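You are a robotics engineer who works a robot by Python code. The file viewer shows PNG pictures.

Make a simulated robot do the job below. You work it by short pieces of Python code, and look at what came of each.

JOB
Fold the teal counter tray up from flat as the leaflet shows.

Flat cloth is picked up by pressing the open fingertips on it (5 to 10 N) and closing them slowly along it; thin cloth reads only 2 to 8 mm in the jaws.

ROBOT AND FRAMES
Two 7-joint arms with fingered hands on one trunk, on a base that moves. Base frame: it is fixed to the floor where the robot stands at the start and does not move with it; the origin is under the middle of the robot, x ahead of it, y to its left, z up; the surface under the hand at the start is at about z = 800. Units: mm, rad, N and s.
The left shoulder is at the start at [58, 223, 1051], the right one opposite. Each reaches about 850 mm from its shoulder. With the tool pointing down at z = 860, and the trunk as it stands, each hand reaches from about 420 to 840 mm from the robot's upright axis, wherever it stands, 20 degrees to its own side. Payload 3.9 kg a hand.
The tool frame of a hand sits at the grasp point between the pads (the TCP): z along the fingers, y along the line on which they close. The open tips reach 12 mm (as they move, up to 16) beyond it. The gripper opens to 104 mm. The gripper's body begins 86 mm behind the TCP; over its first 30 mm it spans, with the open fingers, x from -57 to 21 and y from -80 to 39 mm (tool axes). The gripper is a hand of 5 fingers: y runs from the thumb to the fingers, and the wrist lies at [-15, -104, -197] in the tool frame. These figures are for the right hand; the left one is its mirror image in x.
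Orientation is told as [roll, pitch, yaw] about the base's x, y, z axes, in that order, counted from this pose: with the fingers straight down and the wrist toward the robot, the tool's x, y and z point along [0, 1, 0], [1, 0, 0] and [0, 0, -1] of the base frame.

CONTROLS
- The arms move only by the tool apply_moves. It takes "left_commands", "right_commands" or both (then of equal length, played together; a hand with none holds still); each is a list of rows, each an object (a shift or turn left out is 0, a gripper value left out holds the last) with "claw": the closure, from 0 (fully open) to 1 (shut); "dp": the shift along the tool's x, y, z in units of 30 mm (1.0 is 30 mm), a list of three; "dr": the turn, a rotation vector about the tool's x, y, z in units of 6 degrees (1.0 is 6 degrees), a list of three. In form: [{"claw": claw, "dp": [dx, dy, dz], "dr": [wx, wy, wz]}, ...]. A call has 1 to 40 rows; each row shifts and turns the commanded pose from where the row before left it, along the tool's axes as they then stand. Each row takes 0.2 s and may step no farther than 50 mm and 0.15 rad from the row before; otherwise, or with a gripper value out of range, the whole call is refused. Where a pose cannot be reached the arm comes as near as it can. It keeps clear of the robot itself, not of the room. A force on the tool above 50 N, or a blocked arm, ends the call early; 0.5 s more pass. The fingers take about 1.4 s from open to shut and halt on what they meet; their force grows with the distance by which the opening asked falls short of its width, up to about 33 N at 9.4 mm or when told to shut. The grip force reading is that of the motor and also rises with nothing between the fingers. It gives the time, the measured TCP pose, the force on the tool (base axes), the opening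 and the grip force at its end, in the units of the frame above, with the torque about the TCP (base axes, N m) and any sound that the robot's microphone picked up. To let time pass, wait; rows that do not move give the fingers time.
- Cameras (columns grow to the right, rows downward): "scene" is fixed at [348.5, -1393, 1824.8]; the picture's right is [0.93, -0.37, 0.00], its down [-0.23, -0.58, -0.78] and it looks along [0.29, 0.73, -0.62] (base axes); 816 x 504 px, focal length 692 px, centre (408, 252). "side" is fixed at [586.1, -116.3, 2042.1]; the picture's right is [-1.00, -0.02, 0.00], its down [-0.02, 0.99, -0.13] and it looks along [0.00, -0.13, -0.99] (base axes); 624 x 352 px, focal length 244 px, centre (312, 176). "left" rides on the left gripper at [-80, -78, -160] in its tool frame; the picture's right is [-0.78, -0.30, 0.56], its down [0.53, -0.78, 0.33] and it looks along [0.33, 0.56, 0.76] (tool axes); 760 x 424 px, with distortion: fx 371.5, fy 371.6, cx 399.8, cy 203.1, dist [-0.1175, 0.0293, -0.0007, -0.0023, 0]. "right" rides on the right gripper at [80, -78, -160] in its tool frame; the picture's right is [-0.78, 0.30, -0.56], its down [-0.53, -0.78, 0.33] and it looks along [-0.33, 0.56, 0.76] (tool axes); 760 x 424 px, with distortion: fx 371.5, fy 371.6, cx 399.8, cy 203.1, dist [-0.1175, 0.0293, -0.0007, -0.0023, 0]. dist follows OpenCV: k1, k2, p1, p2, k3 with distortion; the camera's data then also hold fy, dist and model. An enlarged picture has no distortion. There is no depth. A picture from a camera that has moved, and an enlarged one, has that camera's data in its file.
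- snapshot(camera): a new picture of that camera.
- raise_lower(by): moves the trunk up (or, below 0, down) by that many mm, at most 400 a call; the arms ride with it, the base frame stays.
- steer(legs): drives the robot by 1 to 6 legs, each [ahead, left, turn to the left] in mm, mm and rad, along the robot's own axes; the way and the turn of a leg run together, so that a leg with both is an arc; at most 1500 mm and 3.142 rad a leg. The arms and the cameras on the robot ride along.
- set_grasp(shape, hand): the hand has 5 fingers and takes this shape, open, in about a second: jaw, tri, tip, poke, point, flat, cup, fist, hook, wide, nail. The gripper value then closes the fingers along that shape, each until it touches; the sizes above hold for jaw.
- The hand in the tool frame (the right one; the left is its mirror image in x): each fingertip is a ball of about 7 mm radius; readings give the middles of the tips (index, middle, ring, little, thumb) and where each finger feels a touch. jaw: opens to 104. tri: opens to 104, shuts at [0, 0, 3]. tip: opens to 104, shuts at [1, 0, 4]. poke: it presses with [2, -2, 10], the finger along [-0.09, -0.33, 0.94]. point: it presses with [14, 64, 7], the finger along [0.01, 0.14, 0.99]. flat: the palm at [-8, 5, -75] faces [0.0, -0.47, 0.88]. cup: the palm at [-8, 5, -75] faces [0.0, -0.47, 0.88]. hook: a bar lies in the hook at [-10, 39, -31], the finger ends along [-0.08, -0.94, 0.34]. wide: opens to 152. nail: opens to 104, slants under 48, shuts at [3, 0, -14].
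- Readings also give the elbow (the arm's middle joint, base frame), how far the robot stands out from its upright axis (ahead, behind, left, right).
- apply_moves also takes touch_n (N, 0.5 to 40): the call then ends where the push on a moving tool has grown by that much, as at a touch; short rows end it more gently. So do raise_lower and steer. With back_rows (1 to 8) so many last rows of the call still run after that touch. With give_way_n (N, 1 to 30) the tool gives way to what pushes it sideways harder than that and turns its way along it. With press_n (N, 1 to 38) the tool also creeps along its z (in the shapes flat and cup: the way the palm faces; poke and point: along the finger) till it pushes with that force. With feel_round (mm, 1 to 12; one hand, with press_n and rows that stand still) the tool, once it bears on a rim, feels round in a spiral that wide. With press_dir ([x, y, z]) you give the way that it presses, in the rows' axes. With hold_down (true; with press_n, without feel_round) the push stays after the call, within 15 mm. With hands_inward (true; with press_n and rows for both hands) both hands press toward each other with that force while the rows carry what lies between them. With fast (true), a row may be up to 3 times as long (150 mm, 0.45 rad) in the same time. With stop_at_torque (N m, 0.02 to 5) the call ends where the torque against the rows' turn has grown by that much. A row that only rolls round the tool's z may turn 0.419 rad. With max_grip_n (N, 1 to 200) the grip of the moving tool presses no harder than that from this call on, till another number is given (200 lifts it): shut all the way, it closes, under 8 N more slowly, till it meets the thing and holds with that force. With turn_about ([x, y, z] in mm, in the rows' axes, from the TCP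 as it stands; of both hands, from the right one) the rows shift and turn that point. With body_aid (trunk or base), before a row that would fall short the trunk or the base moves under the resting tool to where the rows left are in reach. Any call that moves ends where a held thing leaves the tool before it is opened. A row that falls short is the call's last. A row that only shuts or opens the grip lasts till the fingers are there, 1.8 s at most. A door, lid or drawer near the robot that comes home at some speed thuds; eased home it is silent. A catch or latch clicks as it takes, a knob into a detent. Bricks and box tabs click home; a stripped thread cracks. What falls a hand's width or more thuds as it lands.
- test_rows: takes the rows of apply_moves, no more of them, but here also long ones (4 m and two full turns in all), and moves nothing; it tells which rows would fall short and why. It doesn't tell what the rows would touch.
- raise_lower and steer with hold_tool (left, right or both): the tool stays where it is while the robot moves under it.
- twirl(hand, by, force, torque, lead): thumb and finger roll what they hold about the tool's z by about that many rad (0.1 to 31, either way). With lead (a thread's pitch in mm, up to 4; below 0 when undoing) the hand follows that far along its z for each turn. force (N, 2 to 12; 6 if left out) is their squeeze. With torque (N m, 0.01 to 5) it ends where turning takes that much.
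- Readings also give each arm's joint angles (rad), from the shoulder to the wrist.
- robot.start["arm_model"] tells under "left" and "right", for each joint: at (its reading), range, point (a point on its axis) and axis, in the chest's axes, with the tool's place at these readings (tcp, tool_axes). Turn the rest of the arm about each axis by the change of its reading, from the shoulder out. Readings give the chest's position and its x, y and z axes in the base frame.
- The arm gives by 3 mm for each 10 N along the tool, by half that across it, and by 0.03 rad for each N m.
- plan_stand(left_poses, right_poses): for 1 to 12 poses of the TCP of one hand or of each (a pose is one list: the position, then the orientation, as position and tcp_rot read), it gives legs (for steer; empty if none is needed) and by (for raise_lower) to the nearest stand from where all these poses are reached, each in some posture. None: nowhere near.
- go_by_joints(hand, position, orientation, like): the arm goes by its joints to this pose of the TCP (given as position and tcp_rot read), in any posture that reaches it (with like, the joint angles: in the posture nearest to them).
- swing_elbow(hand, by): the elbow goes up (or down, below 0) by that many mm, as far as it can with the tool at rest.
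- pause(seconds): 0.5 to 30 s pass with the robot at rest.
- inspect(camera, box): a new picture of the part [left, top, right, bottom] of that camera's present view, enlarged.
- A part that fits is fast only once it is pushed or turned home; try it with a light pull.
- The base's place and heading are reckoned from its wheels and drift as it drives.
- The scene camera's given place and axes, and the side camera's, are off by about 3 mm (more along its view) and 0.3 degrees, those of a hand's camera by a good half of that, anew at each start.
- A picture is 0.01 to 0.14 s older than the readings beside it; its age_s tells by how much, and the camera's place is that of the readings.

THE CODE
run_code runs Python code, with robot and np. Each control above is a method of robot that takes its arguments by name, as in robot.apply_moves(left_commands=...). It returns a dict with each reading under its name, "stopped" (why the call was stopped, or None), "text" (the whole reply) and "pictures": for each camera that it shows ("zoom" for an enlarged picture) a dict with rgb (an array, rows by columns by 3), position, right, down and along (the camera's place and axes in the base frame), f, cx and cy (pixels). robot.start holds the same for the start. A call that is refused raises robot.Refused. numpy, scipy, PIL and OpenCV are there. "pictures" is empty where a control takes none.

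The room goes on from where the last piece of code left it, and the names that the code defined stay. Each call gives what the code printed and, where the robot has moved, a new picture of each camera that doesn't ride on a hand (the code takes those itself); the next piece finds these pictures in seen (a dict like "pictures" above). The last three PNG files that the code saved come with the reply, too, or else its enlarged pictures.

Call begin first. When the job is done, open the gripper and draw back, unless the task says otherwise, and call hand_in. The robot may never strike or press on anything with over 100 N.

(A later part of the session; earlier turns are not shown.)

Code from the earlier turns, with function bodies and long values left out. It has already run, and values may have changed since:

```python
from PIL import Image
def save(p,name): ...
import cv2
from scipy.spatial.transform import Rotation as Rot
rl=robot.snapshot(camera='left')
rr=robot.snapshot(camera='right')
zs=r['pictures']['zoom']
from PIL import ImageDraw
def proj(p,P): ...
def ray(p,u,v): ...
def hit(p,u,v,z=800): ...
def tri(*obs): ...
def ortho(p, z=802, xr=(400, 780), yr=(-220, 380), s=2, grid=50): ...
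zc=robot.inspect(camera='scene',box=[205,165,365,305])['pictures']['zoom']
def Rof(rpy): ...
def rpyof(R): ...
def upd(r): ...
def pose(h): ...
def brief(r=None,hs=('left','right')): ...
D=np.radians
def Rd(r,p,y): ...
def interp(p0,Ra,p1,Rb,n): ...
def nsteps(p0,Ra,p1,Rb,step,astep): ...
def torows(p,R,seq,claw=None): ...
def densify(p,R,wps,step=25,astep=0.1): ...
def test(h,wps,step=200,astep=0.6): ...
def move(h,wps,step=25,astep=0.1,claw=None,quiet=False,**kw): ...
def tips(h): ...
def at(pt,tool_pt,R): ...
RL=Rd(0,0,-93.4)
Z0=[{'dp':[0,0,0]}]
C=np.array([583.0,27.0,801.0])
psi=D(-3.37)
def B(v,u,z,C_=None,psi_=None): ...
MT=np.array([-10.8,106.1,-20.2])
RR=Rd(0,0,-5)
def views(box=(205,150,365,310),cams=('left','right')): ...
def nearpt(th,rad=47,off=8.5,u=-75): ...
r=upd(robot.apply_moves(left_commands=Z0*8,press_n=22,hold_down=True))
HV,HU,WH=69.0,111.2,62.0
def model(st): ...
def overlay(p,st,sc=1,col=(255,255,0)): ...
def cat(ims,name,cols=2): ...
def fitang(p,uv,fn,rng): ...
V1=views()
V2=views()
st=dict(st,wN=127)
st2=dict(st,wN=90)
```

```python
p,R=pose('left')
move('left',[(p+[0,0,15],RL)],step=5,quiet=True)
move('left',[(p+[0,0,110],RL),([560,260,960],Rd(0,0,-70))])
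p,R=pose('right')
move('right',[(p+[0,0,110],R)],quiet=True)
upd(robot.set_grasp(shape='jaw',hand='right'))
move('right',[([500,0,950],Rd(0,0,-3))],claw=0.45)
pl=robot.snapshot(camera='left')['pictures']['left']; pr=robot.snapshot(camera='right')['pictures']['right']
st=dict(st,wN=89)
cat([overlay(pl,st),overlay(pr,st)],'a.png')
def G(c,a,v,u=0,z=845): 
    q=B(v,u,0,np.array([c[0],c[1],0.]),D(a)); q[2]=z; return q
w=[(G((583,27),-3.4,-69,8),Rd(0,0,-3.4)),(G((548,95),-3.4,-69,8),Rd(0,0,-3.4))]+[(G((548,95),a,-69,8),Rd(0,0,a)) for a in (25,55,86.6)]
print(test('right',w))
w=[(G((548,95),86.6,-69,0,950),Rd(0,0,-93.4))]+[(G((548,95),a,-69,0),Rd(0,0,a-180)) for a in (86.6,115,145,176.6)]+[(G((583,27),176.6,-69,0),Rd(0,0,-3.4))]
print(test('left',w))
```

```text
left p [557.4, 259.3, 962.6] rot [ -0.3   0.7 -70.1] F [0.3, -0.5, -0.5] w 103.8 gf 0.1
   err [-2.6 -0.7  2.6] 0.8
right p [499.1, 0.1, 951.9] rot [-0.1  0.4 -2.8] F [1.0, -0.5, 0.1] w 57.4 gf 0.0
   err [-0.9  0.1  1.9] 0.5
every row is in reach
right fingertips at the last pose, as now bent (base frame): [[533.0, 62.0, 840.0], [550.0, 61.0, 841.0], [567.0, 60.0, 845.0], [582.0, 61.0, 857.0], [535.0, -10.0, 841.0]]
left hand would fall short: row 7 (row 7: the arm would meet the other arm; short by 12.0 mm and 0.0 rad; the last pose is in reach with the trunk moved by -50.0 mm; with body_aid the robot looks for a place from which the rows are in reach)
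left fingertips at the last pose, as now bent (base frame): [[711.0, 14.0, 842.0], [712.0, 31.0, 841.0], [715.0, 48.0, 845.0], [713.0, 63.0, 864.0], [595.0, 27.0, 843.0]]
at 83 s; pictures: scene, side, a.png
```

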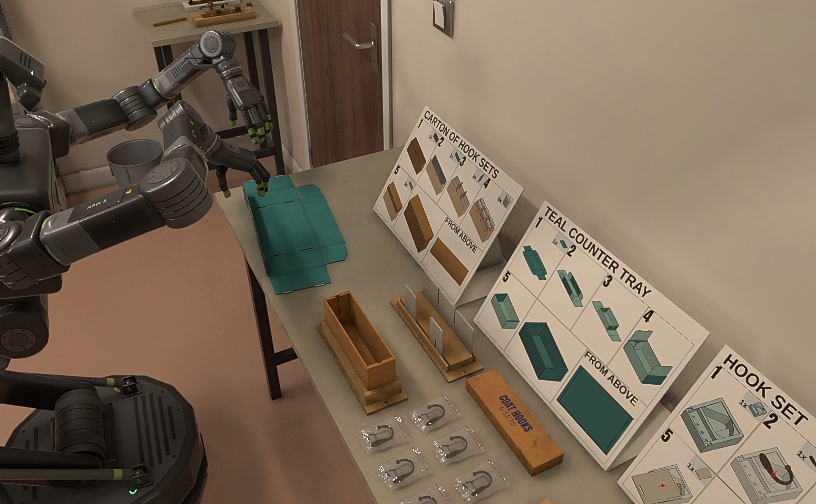

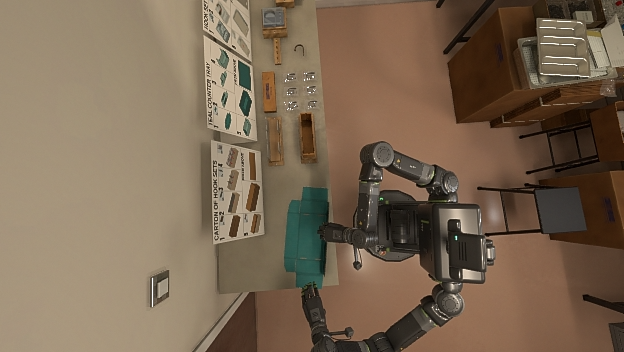

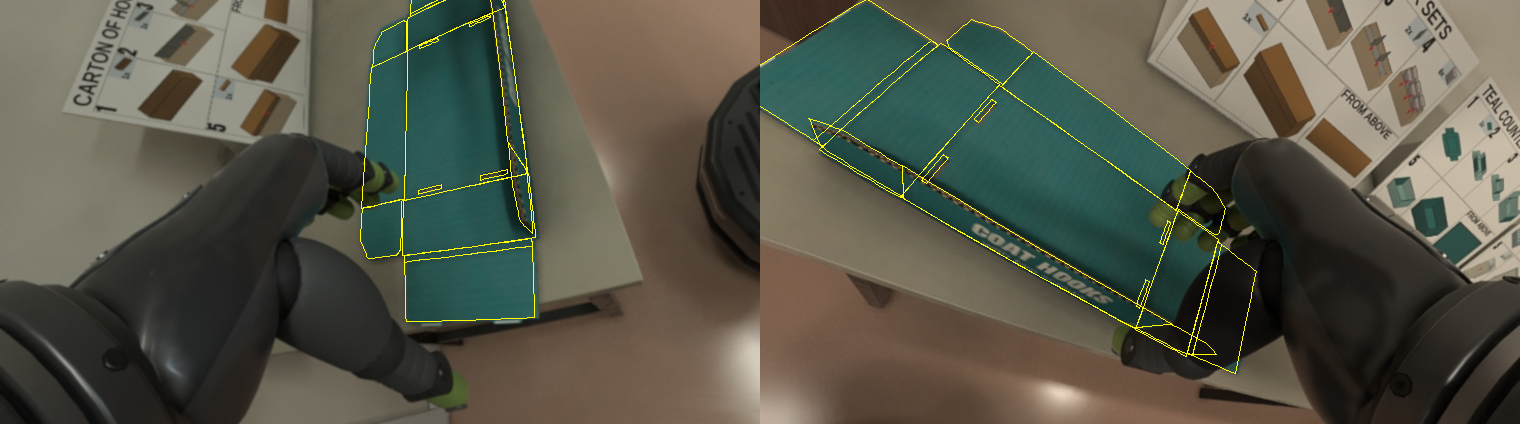

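```python
move('left',[([560,360,1000],Rd(0,0,-70))],quiet=True)
g=G((583.5,27),-3.2,-69,8,846); Rg=Rd(0,0,-3.2)
move('right',[(g+[0,0,50],Rg)],quiet=True)
move('right',[(g,Rg)],step=8)
r=upd(robot.apply_moves(right_commands=[{'claw':1.0}]+Z0*2,max_grip_n=8)); brief(r); print(r['right_fingertips'])
V=views(cams=('right',))
```

```text
right p [515.8, 39.8, 847.4] rot [ 0.1 -0.2 -3.4] F [-0.2, -0.2, 0.7] w 57.4 gf 0.2
   err [0.7 1.  1.4] 0.3
left p [561.4, 359.5, 999.1] rot [  0.3  -0.1 -70.2] F [0.1, 0.4, -0.1] w 103.8 gf 0.1
right p [515.8, 39.6, 847.6] rot [ 0.1 -0.3 -3.4] F [-0.2, -0.3, -0.2] w 0.0 gf 8.1
  > right_touch: [[6.3, 1.1, 5.6], [-11.2, -0.4, 4.9], [-27.5, -3.9, 1.2], -, [-0.5, -2.7, 2.9]]
[[5.3, 5.0, 4.6], [-11.3, 4.6, 4.3], [-26.4, 2.3, 0.4], [-42.9, 2.4, -12.3], [0.9, -8.1, 3.2]]
at 90 s; pictures: scene, side, a.png, b.png
```

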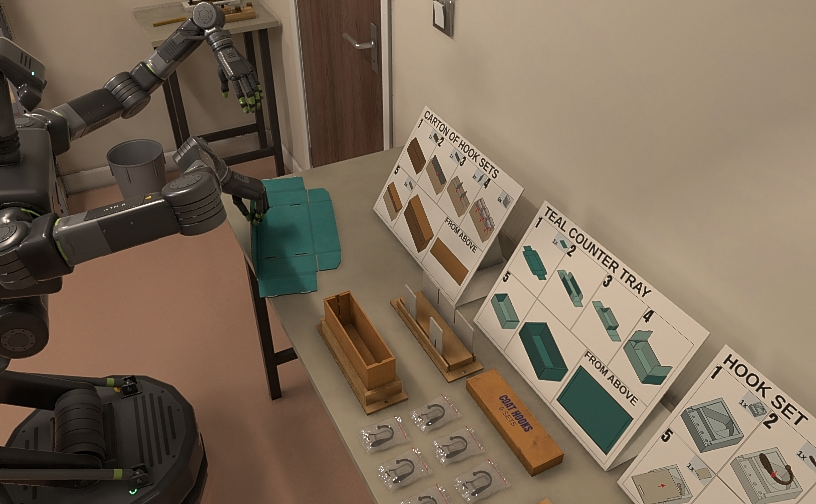

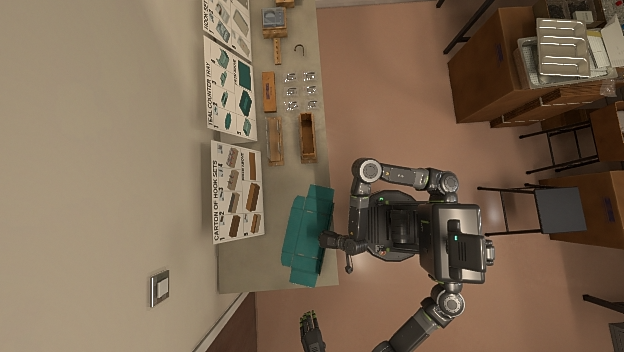

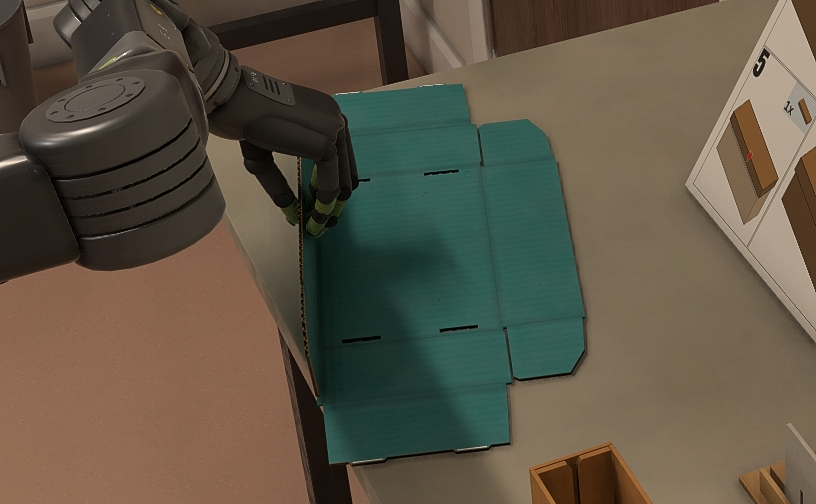

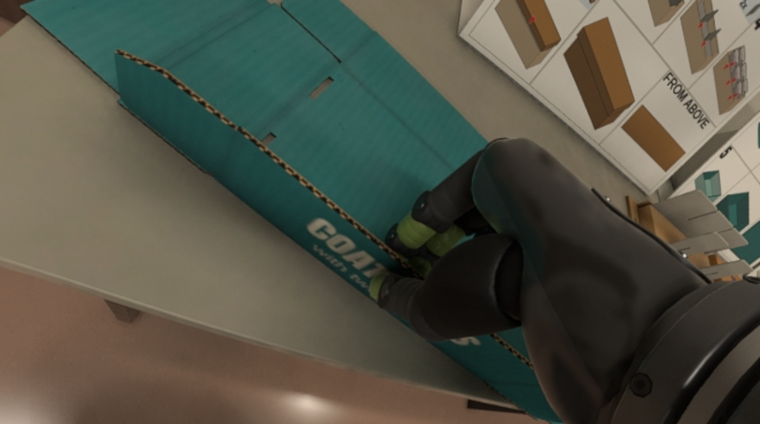

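```python
from scipy.optimize import minimize
def masks(p):
    im=cv2.GaussianBlur(p['rgb'],(3,3),0).astype(float); r,g,b=im[...,0],im[...,1],im[...,2]
    T=(g>r*1.25+2)&(b>r*1.15+2)&(b>0.7*g)
    Bk=(r>g)&(r>85)&(r>b*1.12)
    return T,Bk
def rend(p,st,shape,ss=1):
    m=np.zeros(shape,np.uint8)
    for k,pts in model(st).items():
        if k.startswith('slot'): continue
        Q=np.concatenate([pts[i]+np.linspace(0,1,5,endpoint=False)[:,None]*(pts[(i+1)%len(pts)]-pts[i]) for i in range(len(pts))])
        dd=Q-p['position']; z=dd@p['along']
        if (z<10).any(): continue
        if 'dist' in p:
            x=dd@p['right']/z; y=dd@p['down']/z; rr=np.hypot(x,y); s=np.minimum(1,2.0/np.maximum(rr,1e-6))
            Q=p['position']+p['along']+(x*s)[:,None]*p['right']+(y*s)[:,None]*p['down']
        q=proj(p,Q)-0.5
        cv2.fillPoly(m,[np.round(q*16).astype(np.int32)],255,cv2.LINE_8,4)
    return m>0
CAMOFF={'scene':np.zeros(3),'side':np.zeros(3)}
def fixcam(p):
    if 'dist' in p or p.get('fixed'): return p
    k='scene' if p['position'][1]<-1000 else ('side' if p['position'][2]>1900 else None)
    if k is None: return p
    q=dict(p); q['position']=p['position']+CAMOFF[k]; q['fixed']=True; return q
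def getv(st,k): return st[k[0]][int(k[1])] if k[0] in 'LR' else st[k]
def setv(st,ks,x):
    s={k:(list(v) if isinstance(v,list) else v) for k,v in st.items()}
    for k,v in zip(ks,x):
        if k[0] in 'LR': s[k[0]][int(k[1])]=round(float(v),1)
        else: s[k]=round(float(v),2)
    return s
def fit(ps,st,ks=('cx','cy','psi'),steps=(8,4,2,1,.5)):
    ps=[fixcam(p) for p in ps]; Ms=[masks(p) for p in ps]
    def cost(x):
        s=setv(st,ks,x); c=0
        for p,(T,Bk) in zip(ps,Ms):
            m=rend(p,s,T.shape); c+=((T&~m).sum()+(Bk&m).sum())/max(T.sum(),1)
        return c
    x=np.array([getv(st,k) for k in ks],float); c0=cost(x)
    sc=np.array([0.4 if k=='psi' else (1 if k[0]=='c' else 1.5) for k in ks])
    for s in steps:
        for it in range(12):
            imp=False
            for i in range(len(x)):
                for sg in (1,-1):
                    y=x.copy(); y[i]+=sg*s*sc[i]; c=cost(y)
                    if c<c0-1e-6: x,c0,imp=y,c,True; break
            if not imp: break
    out=setv(st,ks,x); print('fit',{k:getv(out,k) for k in ks},round(c0,4)); return out
st0=dict(st,wN=0)
a=fit([rr['pictures']['right']],st0); b=fit([rl['pictures']['left']],st0); c=fit([zs],st0); d=fit([zc],st0)
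a=fit([pl],st); b=fit([pr],st)
CAMOFF['side']=np.array([583.3-c['cx'],26.5-c['cy'],0]); CAMOFF['scene']=np.array([583.3-d['cx'],26.5-d['cy'],0]); print(CAMOFF)
def top(box=(255,170,370,310)): return fixcam(robot.inspect(camera='side',box=list(box))['pictures']['zoom'])
def scn(box=(205,150,365,310)): return fixcam(robot.inspect(camera='scene',box=list(box))['pictures']['zoom'])
def cam(h): return robot.snapshot(camera=h)['pictures'][h]
ps=[top(),scn()]
st=fit(ps,dict(st,psi=-12))
cat([overlay(p,st) for p in ps],'a.png')
```

```text
fit {'cx': 582.5, 'cy': 23.0, 'psi': -3.37} 0.0109
fit {'cx': 586.0, 'cy': 29.0, 'psi': -2.57} 0.0081
fit {'cx': 581.0, 'cy': 28.5, 'psi': -3.37} 0.0028
fit {'cx': 575.0, 'cy': 13.0, 'psi': -3.37} 0.0036
fit {'cx': 583.0, 'cy': 33.0, 'psi': -2.57} 0.0152
fit {'cx': 582.0, 'cy': 25.0, 'psi': -2.97} 0.0451
{'scene': array([ 8.3, 13.5,  0. ]), 'side': array([ 2.3, -2. ,  0. ])}
fit {'cx': 583.5, 'cy': 16.5, 'psi': -11.0} 0.0043
at 90 s; pictures: a.png
```

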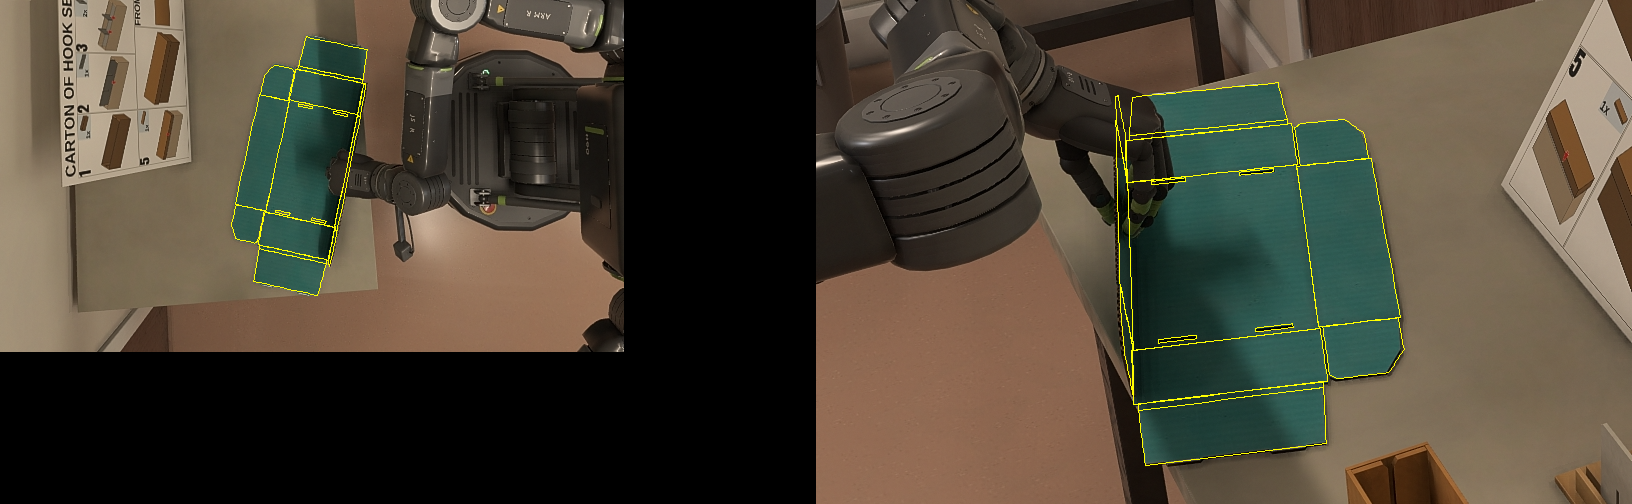

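```python
def Rz(a): return Rot.from_euler('z',a,degrees=True).as_matrix()
def carry(h,st,goals,dz=0):
    p,R=pose(h); c0=np.array([st['cx'],st['cy'],0]); w=[]
    for (x,y,a) in goals:
        Q=Rz(a-st['psi']); w.append((np.array([x,y,dz])+Q@(p-c0),Q@R))
    return w
w=carry('right',st,[(548,95,-8)]+[(548,95,a) for a in np.linspace(0,84,8)],dz=1)
print(test('right',w).split('\n')[0])
move('right',w,step=10,astep=0.06)
ps=[top((240,160,390,310)),scn((190,140,390,310))]
st=fit(ps,dict(st,cx=548,cy=95,psi=84))
cat([overlay(p,st) for p in ps],'a.png')
```

```text
every row is in reach
right p [527.9, 25.5, 847.2] rot [ 0.6  0.1 91.9] F [-0.4, -0.6, 0.3] w 0.0 gf 7.4
  > right_touch: [[6.2, 1.1, 5.2], [-9.8, -2.1, 4.9], [-27.3, -5.2, 0.1], -, [-1.0, -2.9, 3.3]]
   err [-3.  -0.  -1.4] 0.7
fit {'cx': 551.0, 'cy': 91.0, 'psi': 80.8} 0.1505
at 99 s; pictures: scene, side, a.png
```

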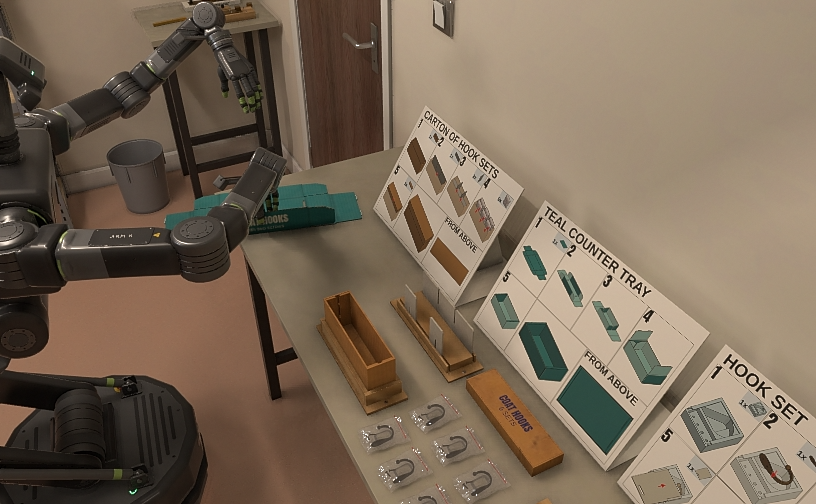

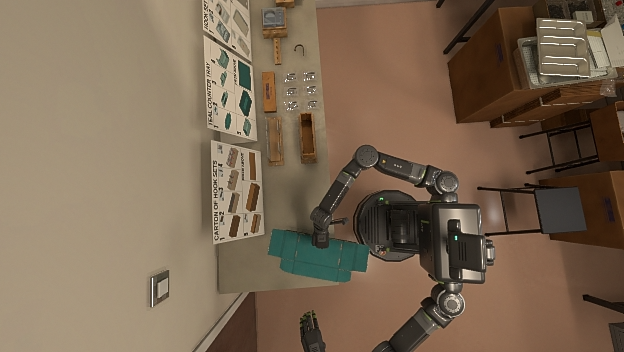

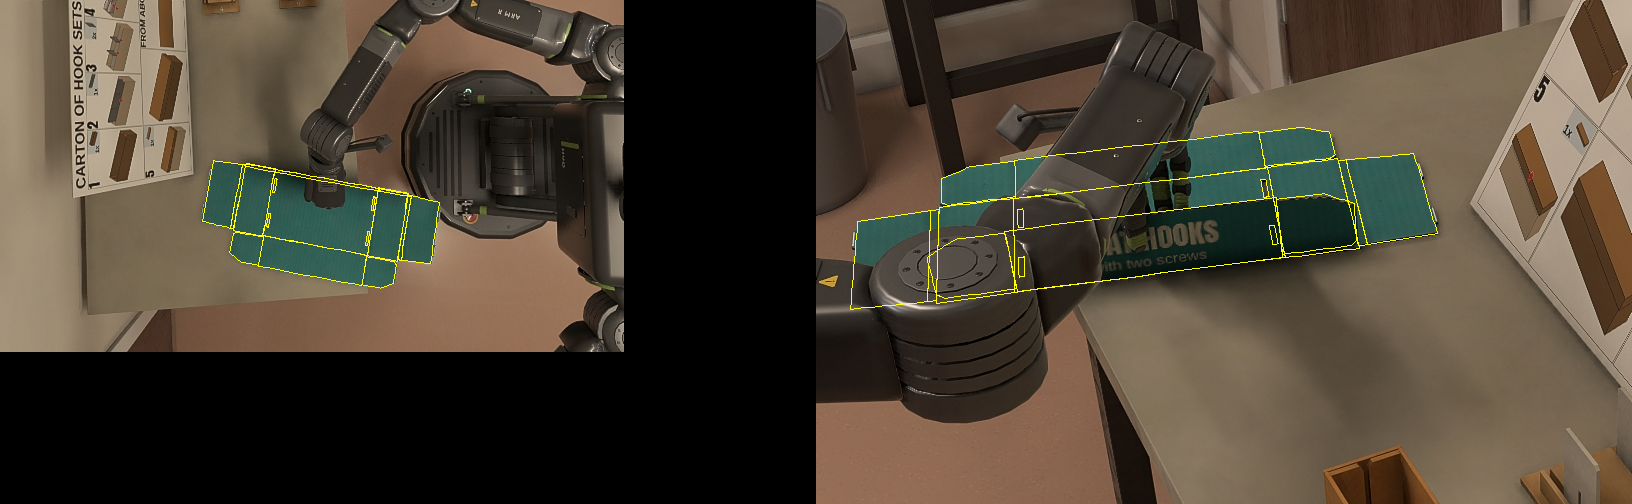

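```python
r=upd(robot.apply_moves(right_commands=[{'claw':0.5}]+Z0))
p,R=pose('right')
move('right',[(p+[0,0,90],R),([480,-230,980],Rd(0,0,30))],quiet=True)
ps=[top((240,160,390,310)),scn((190,140,390,310))]
st=fit(ps,st)
g=G((st['cx'],st['cy']),st['psi'],-69,0,846); Rg=Rd(0,0,st['psi']-180)
move('left',[(g+[0,0,90],Rg)],claw=0.45,quiet=True)
move('left',[(g+[0,0,40],Rg)],quiet=True)
move('left',[(g,Rg)],step=8)
r=upd(robot.apply_moves(left_commands=[{'claw':1.0}]+Z0*2,max_grip_n=8)); brief(r)
ps=[top((240,160,390,310)),scn((190,140,390,310))]
st=fit(ps,st)
cat([overlay(p,st) for p in ps],'a.png')
w=carry('left',st,[(548,95,a) for a in np.linspace(st['psi'],176.6,9)]+[(580,27,176.6)],dz=1)
print(test('left',w).split('\n')[0])
```

```text
fit {'cx': 551.0, 'cy': 91.0, 'psi': 81.0} 0.0352
left p [540.2, 22.6, 847.1] rot [  0.    0.2 -98.6] F [0.6, -0.7, 0.4] w 56.6 gf 0.1
   err [-0.  -0.2  1.1] 0.4
left p [540.7, 22.9, 847.2] rot [  0.1   0.2 -98.6] F [0.4, 0.8, 0.2] w 1.1 gf 8.7
right p [481.4, -232.5, 979.3] rot [ 0.1 -0.3 29.9] F [0.5, 0.4, 0.6] w 52.1 gf 0.1
  > left_touch: [[-6.2, -0.8, 3.0], [11.1, -3.7, 1.7], [26.6, -4.7, 0.9], -, [-0.5, -5.5, 3.3]]
fit {'cx': 547.0, 'cy': 97.0, 'psi': 85.2} 0.0441
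every row is in reach
at 114 s; pictures: scene, side, a.png
```

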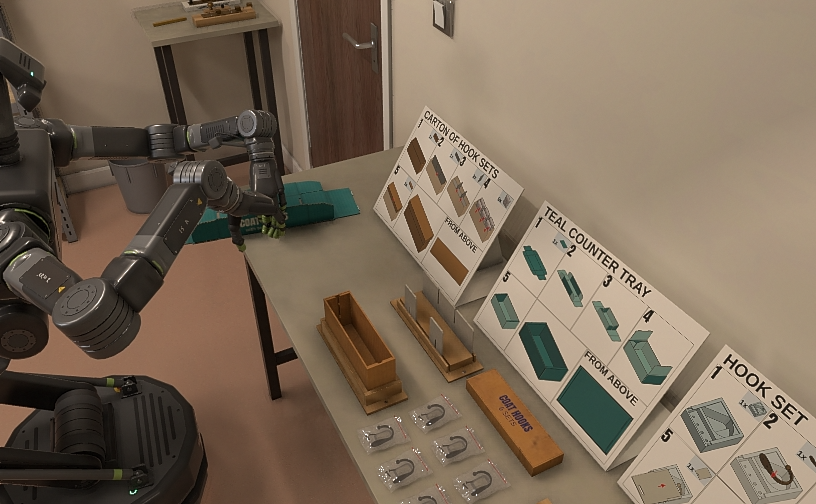

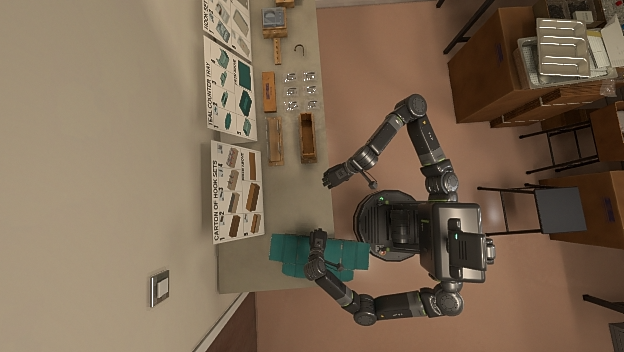

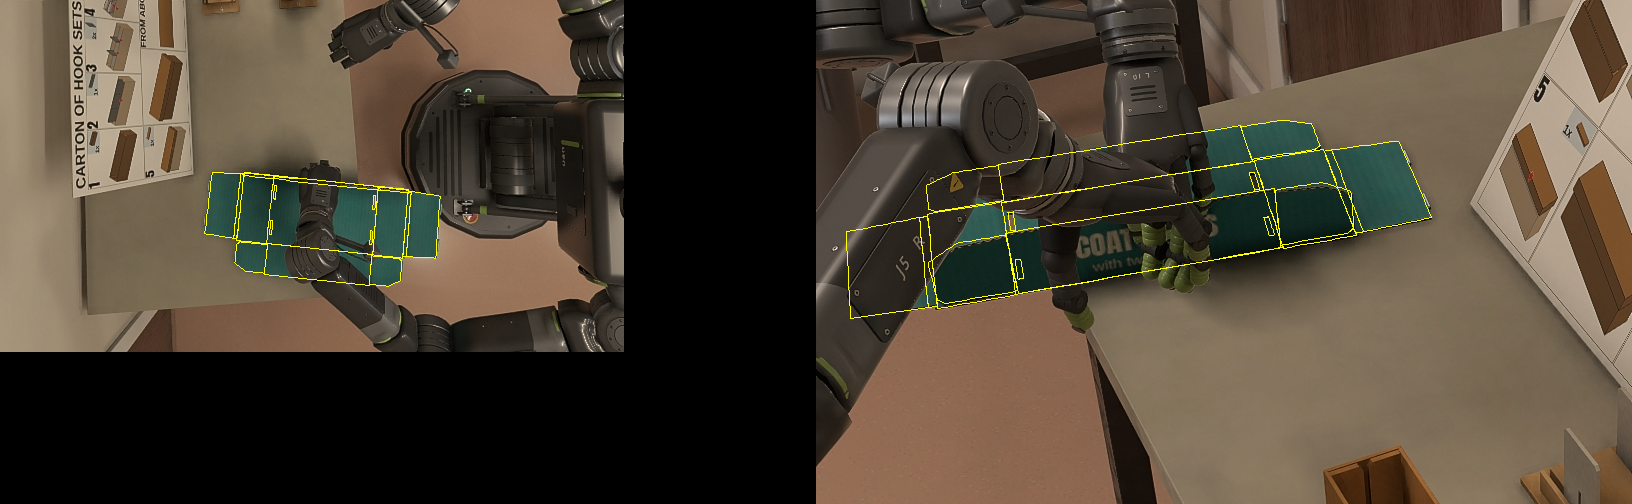

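```python
move('right',[([470,-320,1000],Rd(0,0,15))],quiet=True)
w=carry('left',st,[(548,95,a) for a in np.linspace(st['psi'],177,9)]+[(580,35,177)],dz=1)
move('left',w,step=10,astep=0.06)
r=upd(robot.apply_moves(left_commands=[{'claw':0.5}]+Z0))
p,R=pose('left')
move('left',[(p+[0,0,90],R),([585,200,950],Rd(0,0,-93))],quiet=True,claw=0.3)
st=dict(st,cx=580,cy=35,psi=-3,wN=0,wF=89)
ps=[top(),scn()]
st=fit(ps,st,('cx','cy','psi','wF'))
ps.append(cam('left'))
cat([overlay(p,st) for p in ps],'a.png')
```

```text
left p [654.0, 29.3, 847.8] rot [-0.4  0.4 -7. ] F [0.9, -0.5, 0.7] w 0.0 gf 7.9
  > left_touch: [[-7.6, -3.1, 4.5], -, [27.1, -3.7, 0.1], -, [1.0, -6.1, 3.4]]
   err [-0.3 -1.6 -0.4] 0.5
fit {'cx': 580.0, 'cy': 33.0, 'psi': -3.8, 'wF': 89.0} 0.0119
at 131 s; pictures: scene, side, a.png
```

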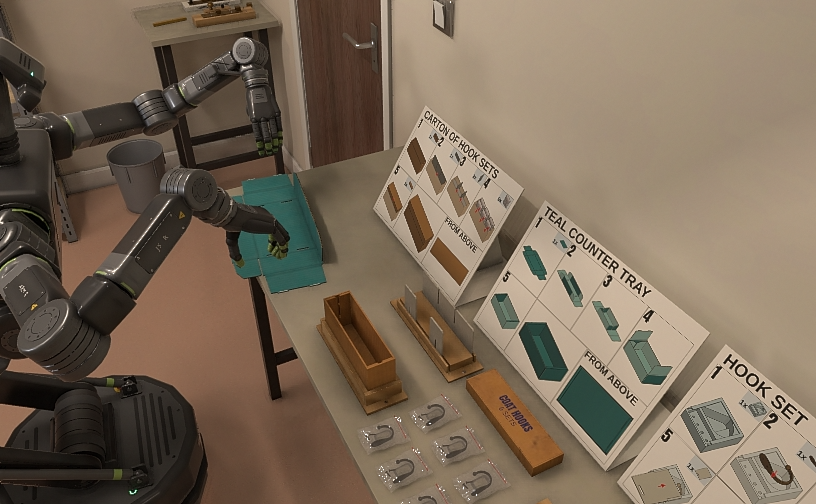

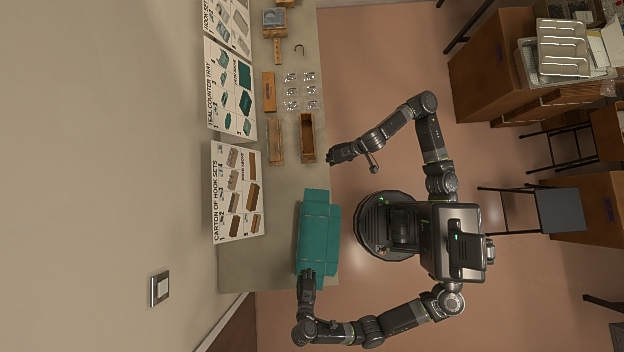

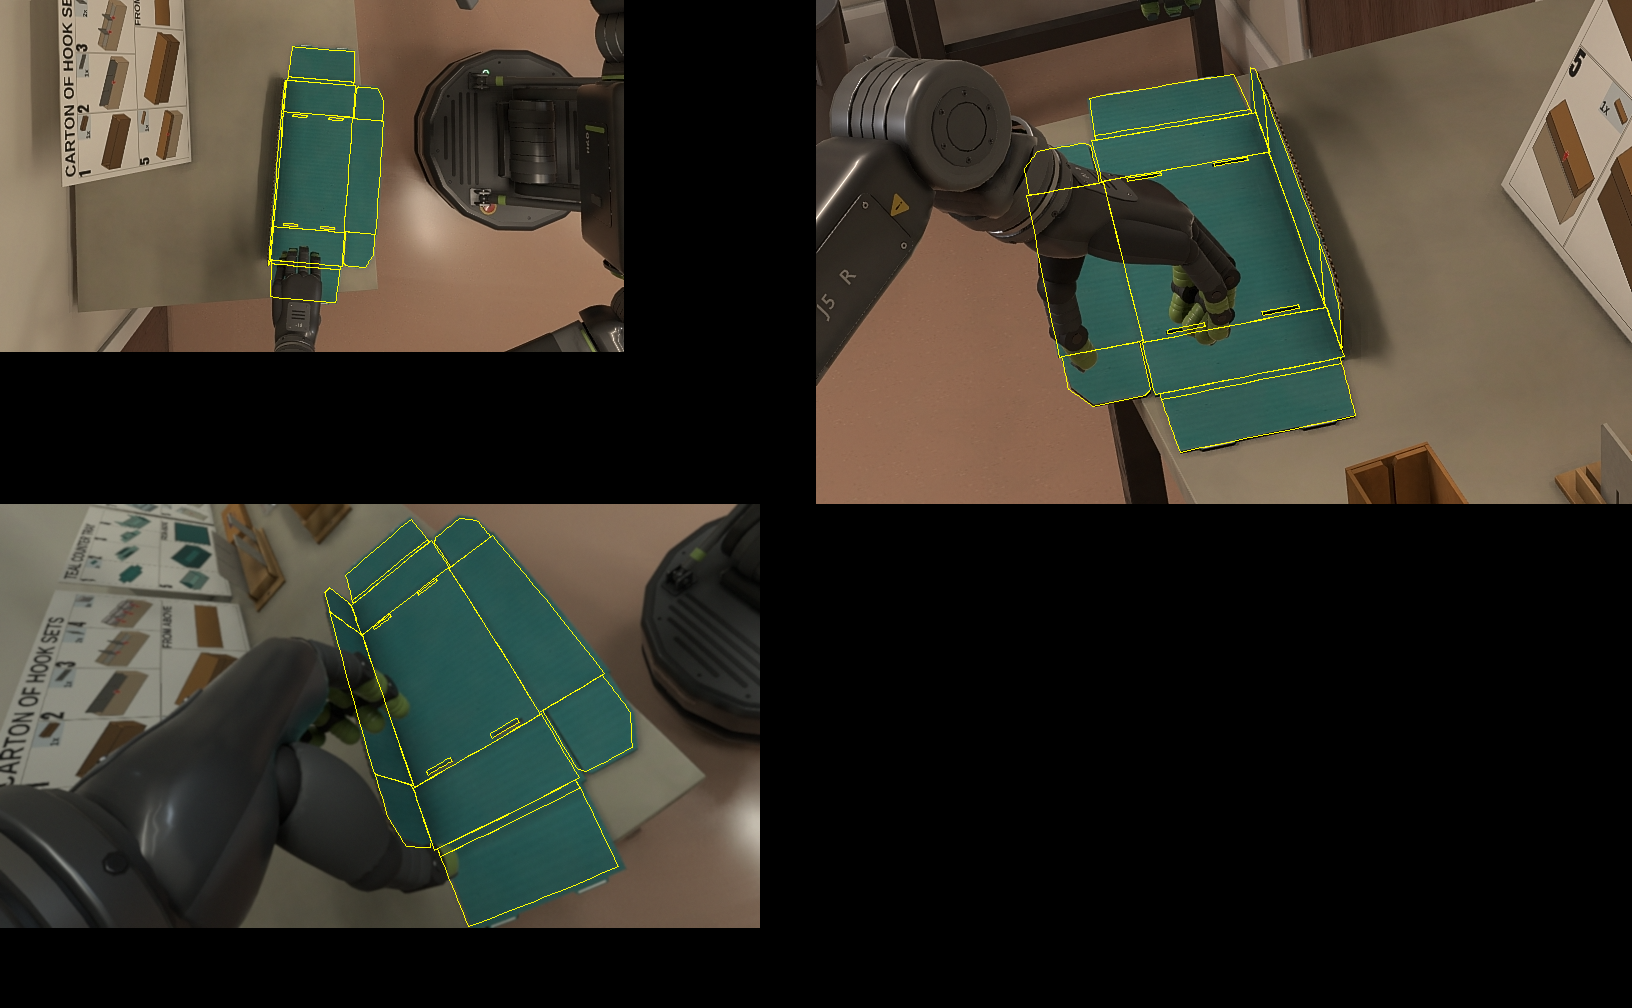

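```python
def setframe(st):
    global C,psi
    C=np.array([st['cx'],st['cy'],801.0]); psi=D(st['psi'])
setframe(st)
RL=Rd(0,0,st['psi']-90)
move('left',[(B(-2,20,95),RL)],claw=0.0,quiet=True)
move('left',[(B(-2,20,25),RL)],step=12,quiet=True)
move('left',[(B(-2,20,8),RL)],step=2,touch_n=3)
r=upd(robot.apply_moves(left_commands=Z0*8,press_n=22,hold_down=True)); brief(r)
upd(robot.set_grasp(shape='flat',hand='right'))
RR=Rd(0,0,-5)
move('right',[(at([440,-55,930],MT,RR),RR),(at([429,-42,830],MT,RR),RR)],quiet=True)
move('right',[(at([429,-42,776],MT,RR),RR)],step=8)
print(tips('right').round(1))
ps=[top(),scn(),cam('left'),cam('right')]
st=fit(ps[:2],st); setframe(st)
cat([overlay(p,st) for p in ps],'a.png')
```

```text
left p [578.7, 52.9, 814.7] rot [  0.2  -0.1 -94.3] F [-0.9, 0.2, 2.1] w 95.8 gf 0.1
STOPPED stopped in row 9 (left hand): the force on the tool changed by as much as was asked; the commanded pose now lies on the row's line, as far along as the tool got
  > left_touch: [-, [8.4, 61.8, 11.5], -, -, -]
   err [-0.6 -0.2  5.7] 0.5
left p [580.0, 54.5, 812.2] rot [  0.9  -1.7 -94. ] F [-0.9, 5.9, 22.7] w 92.7 gf 0.1
right p [467.3, -316.3, 1001.2] rot [-0.1  0.2 15. ] F [-0.9, 0.1, -0.4] w 52.1 gf 0.1
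  > left_touch: [-, [6.8, 63.5, 10.5], -, -, [-2.7, -64.9, 7.8]]
right p [324.2, -22.0, 757.5] rot [ 0.1  0.  -5. ] F [-0.9, -1.1, -0.4] w 0.1 gf 0.0
  > left_touch: [-, [8.3, 62.7, 10.5], -, -, [-4.1, -64.6, 7.7]]
   err [-0.  -0.   1.7] 0.1
[[417.  -19.4 778.5]
 [428.9 -41.7 777.1]
 [419.1 -62.6 781. ]
 [395.7 -83.8 793.4]
 [382.9  12.5 804.2]]
fit {'cx': 580.0, 'cy': 33.0, 'psi': -3.8} 0.0212
at 148 s; pictures: scene, side, a.png
```

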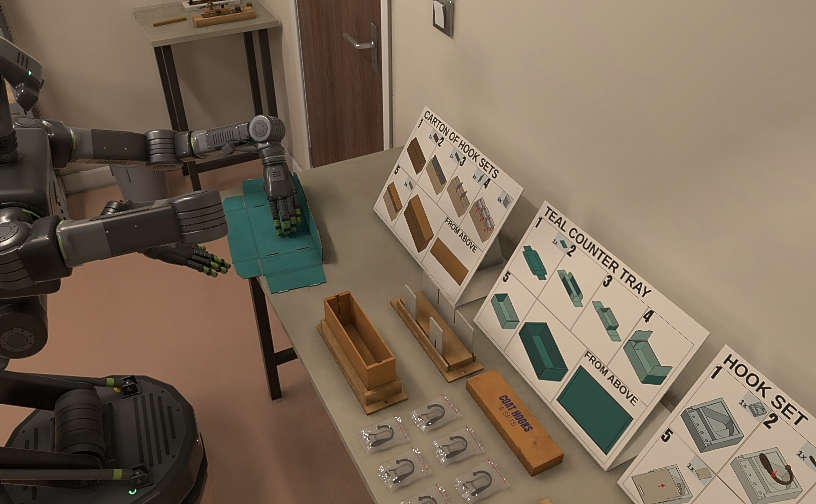

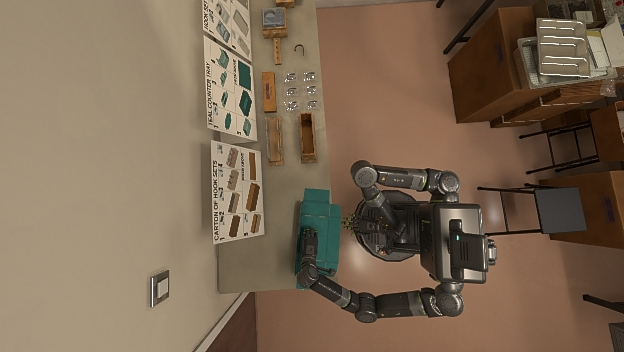

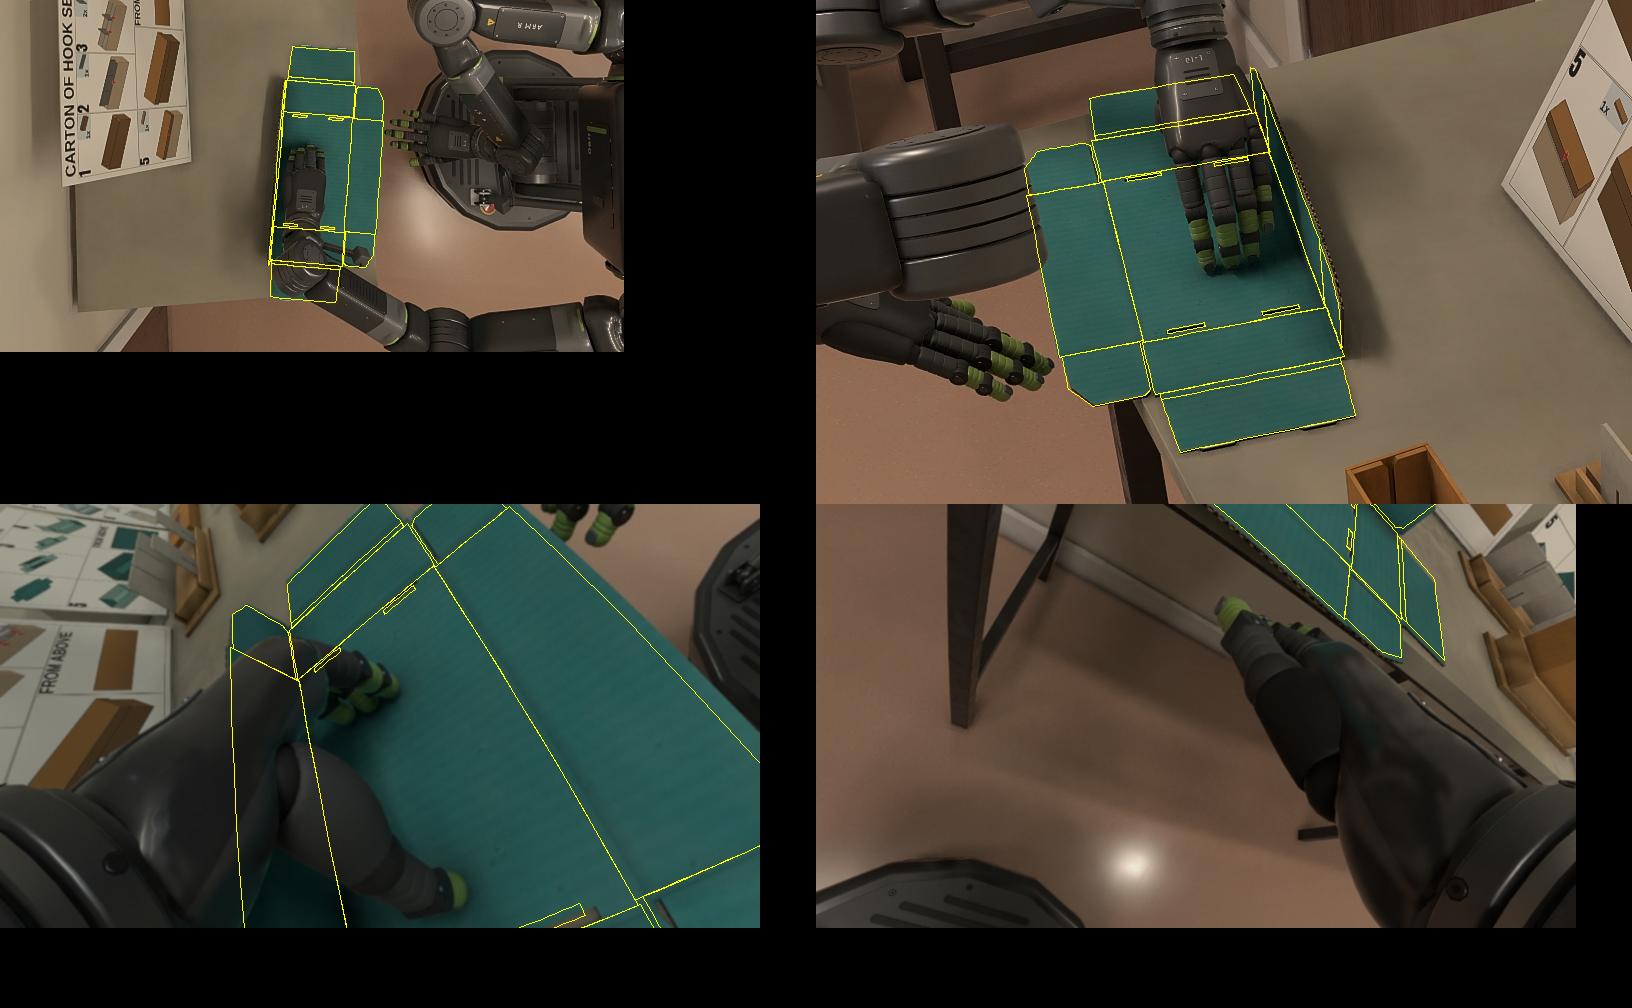

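```python
q=nearpt(0); q[2]=778; q[0]-=3
move('right',[(at(q,MT,RR),RR)],step=5,quiet=True)
move('right',[(at(nearpt(th,rad=48,off=9),MT,RR),RR) for th in [0,15,30,45,60,75,90]],step=4)
brief(hs=('left',))
move('right',[(at(nearpt(th,rad=48,off=9.5),MT,RR),RR) for th in [100,110,118,125]],step=3)
p1=cam('left')
move('right',[(at(nearpt(100,rad=48,off=10),MT,RR),RR),(at(nearpt(70,rad=48,off=20),MT,RR),RR)],step=6,quiet=True)
upd(robot.pause(seconds=1.0))
ps=[top(),scn(),cam('left')]
st=fit(ps[:2],dict(st,wN=89),('cx','cy','psi','wN')); setframe(st)
cat([overlay(p,st) for p in ps]+[overlay(p1,dict(st,wN=125))],'a.png')
```

```text
right p [391.7, -18.7, 829.1] rot [-0.1  0.1 -5.3] F [-4.9, -0.1, -2.2] w 0.1 gf 0.1
  > left_touch: [-, [8.4, 62.1, 11.0], -, -, [-4.1, -63.9, 7.8]]
  > right_touch: [-, [-5.3, 115.5, -24.0], -, -, -]
   err [-0.7 -2.   0.3] 0.4
left p [579.6, 52.3, 812.8] rot [  0.9  -1.5 -93.9] F [2.3, 1.0, 21.4] w 91.0 gf 0.2
  > left_touch: [-, [8.4, 62.1, 11.0], -, -, [-4.1, -63.9, 7.8]]
  > right_touch: [-, [-5.3, 115.5, -24.0], -, -, -]
right p [422.1, -17.6, 826.6] rot [ 0.1 -0.9 -4.9] F [-3.1, -0.9, 1.1] w 0.1 gf 0.0
  > left_touch: [-, [6.6, 62.3, 10.5], -, -, [-4.5, -64.4, 8.5]]
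  > right_touch: [-, [-3.1, 113.7, -20.3], -, -, -]
   err [1. 1. 1.] 0.9
fit {'cx': 581.0, 'cy': 31.0, 'psi': -2.8, 'wN': 84.5} 0.0241
at 164 s; pictures: scene, side, a.png
```

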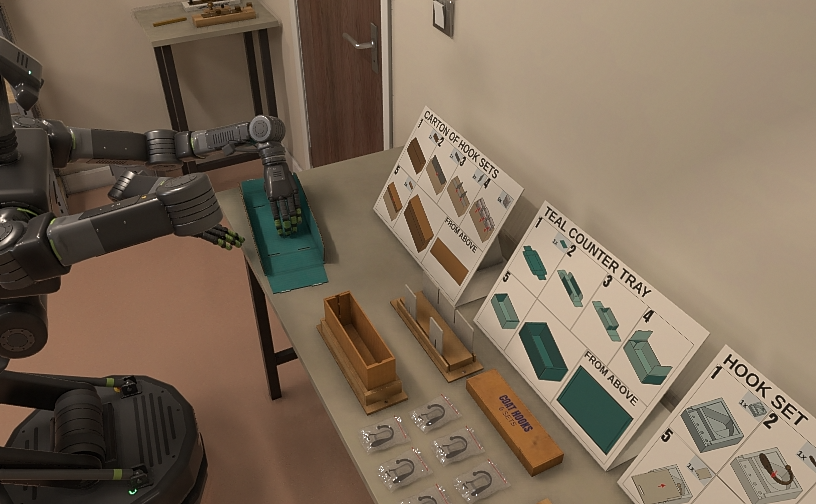

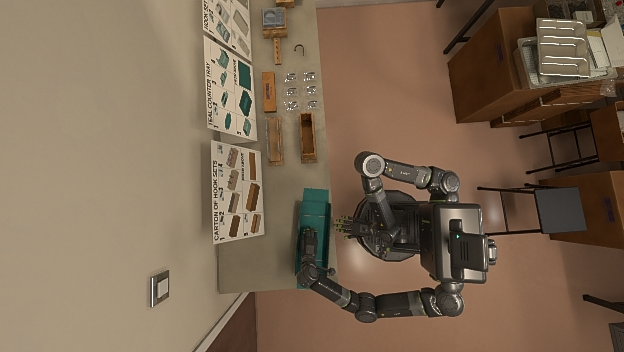

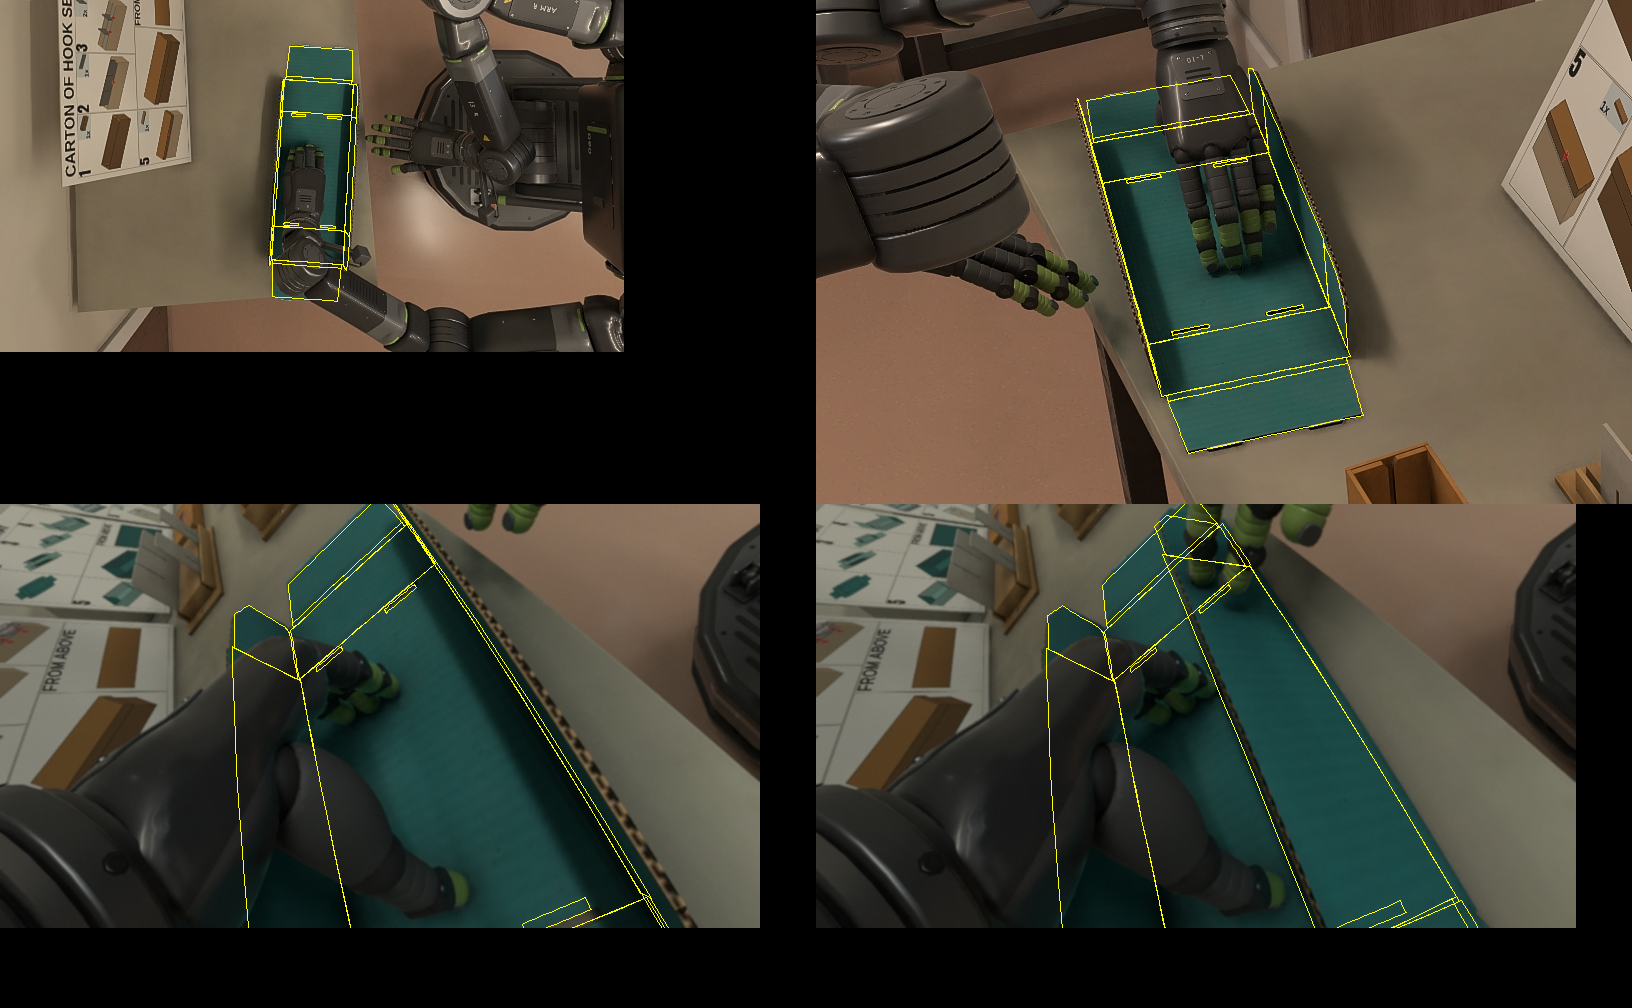

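```python
move('right',[(at(nearpt(th,rad=48,off=9.5),MT,RR),RR) for th in [85,100,110,118,125,130]],step=3)
p1=cam('left')
move('right',[(at(nearpt(100,rad=48,off=10),MT,RR),RR),(at(nearpt(70,rad=48,off=20),MT,RR),RR)],step=6,quiet=True)
p,R=pose('right')
move('right',[(p+[0,0,80],R),([480,-200,930],Rd(0,0,0))],quiet=True)
ps=[top((280,185,345,295)),scn((225,165,345,300)),cam('left'),cam('right')]
st=fit(ps[:2],dict(st,wN=89),('cx','cy','psi','wN','wF')); setframe(st)
cat([overlay(ps[0],st,1.4)]+[overlay(p,st) for p in ps[1:]],'a.png')
```

```text
right p [426.0, -22.4, 824.1] rot [-0.2 -0.3 -5.3] F [-5.1, 0.6, 1.9] w 0.1 gf 0.1
  > left_touch: [-, [8.3, 61.7, 10.4], -, -, [-4.4, -64.7, 7.3]]
  > right_touch: [-, [-6.6, 113.7, -18.0], -, -, -]
   err [-1.2 -0.7  0.4] 0.5
fit {'cx': 580.0, 'cy': 32.0, 'psi': -2.8, 'wN': 92.75, 'wF': 87.5} 0.0375
at 179 s; pictures: scene, side, a.png
```

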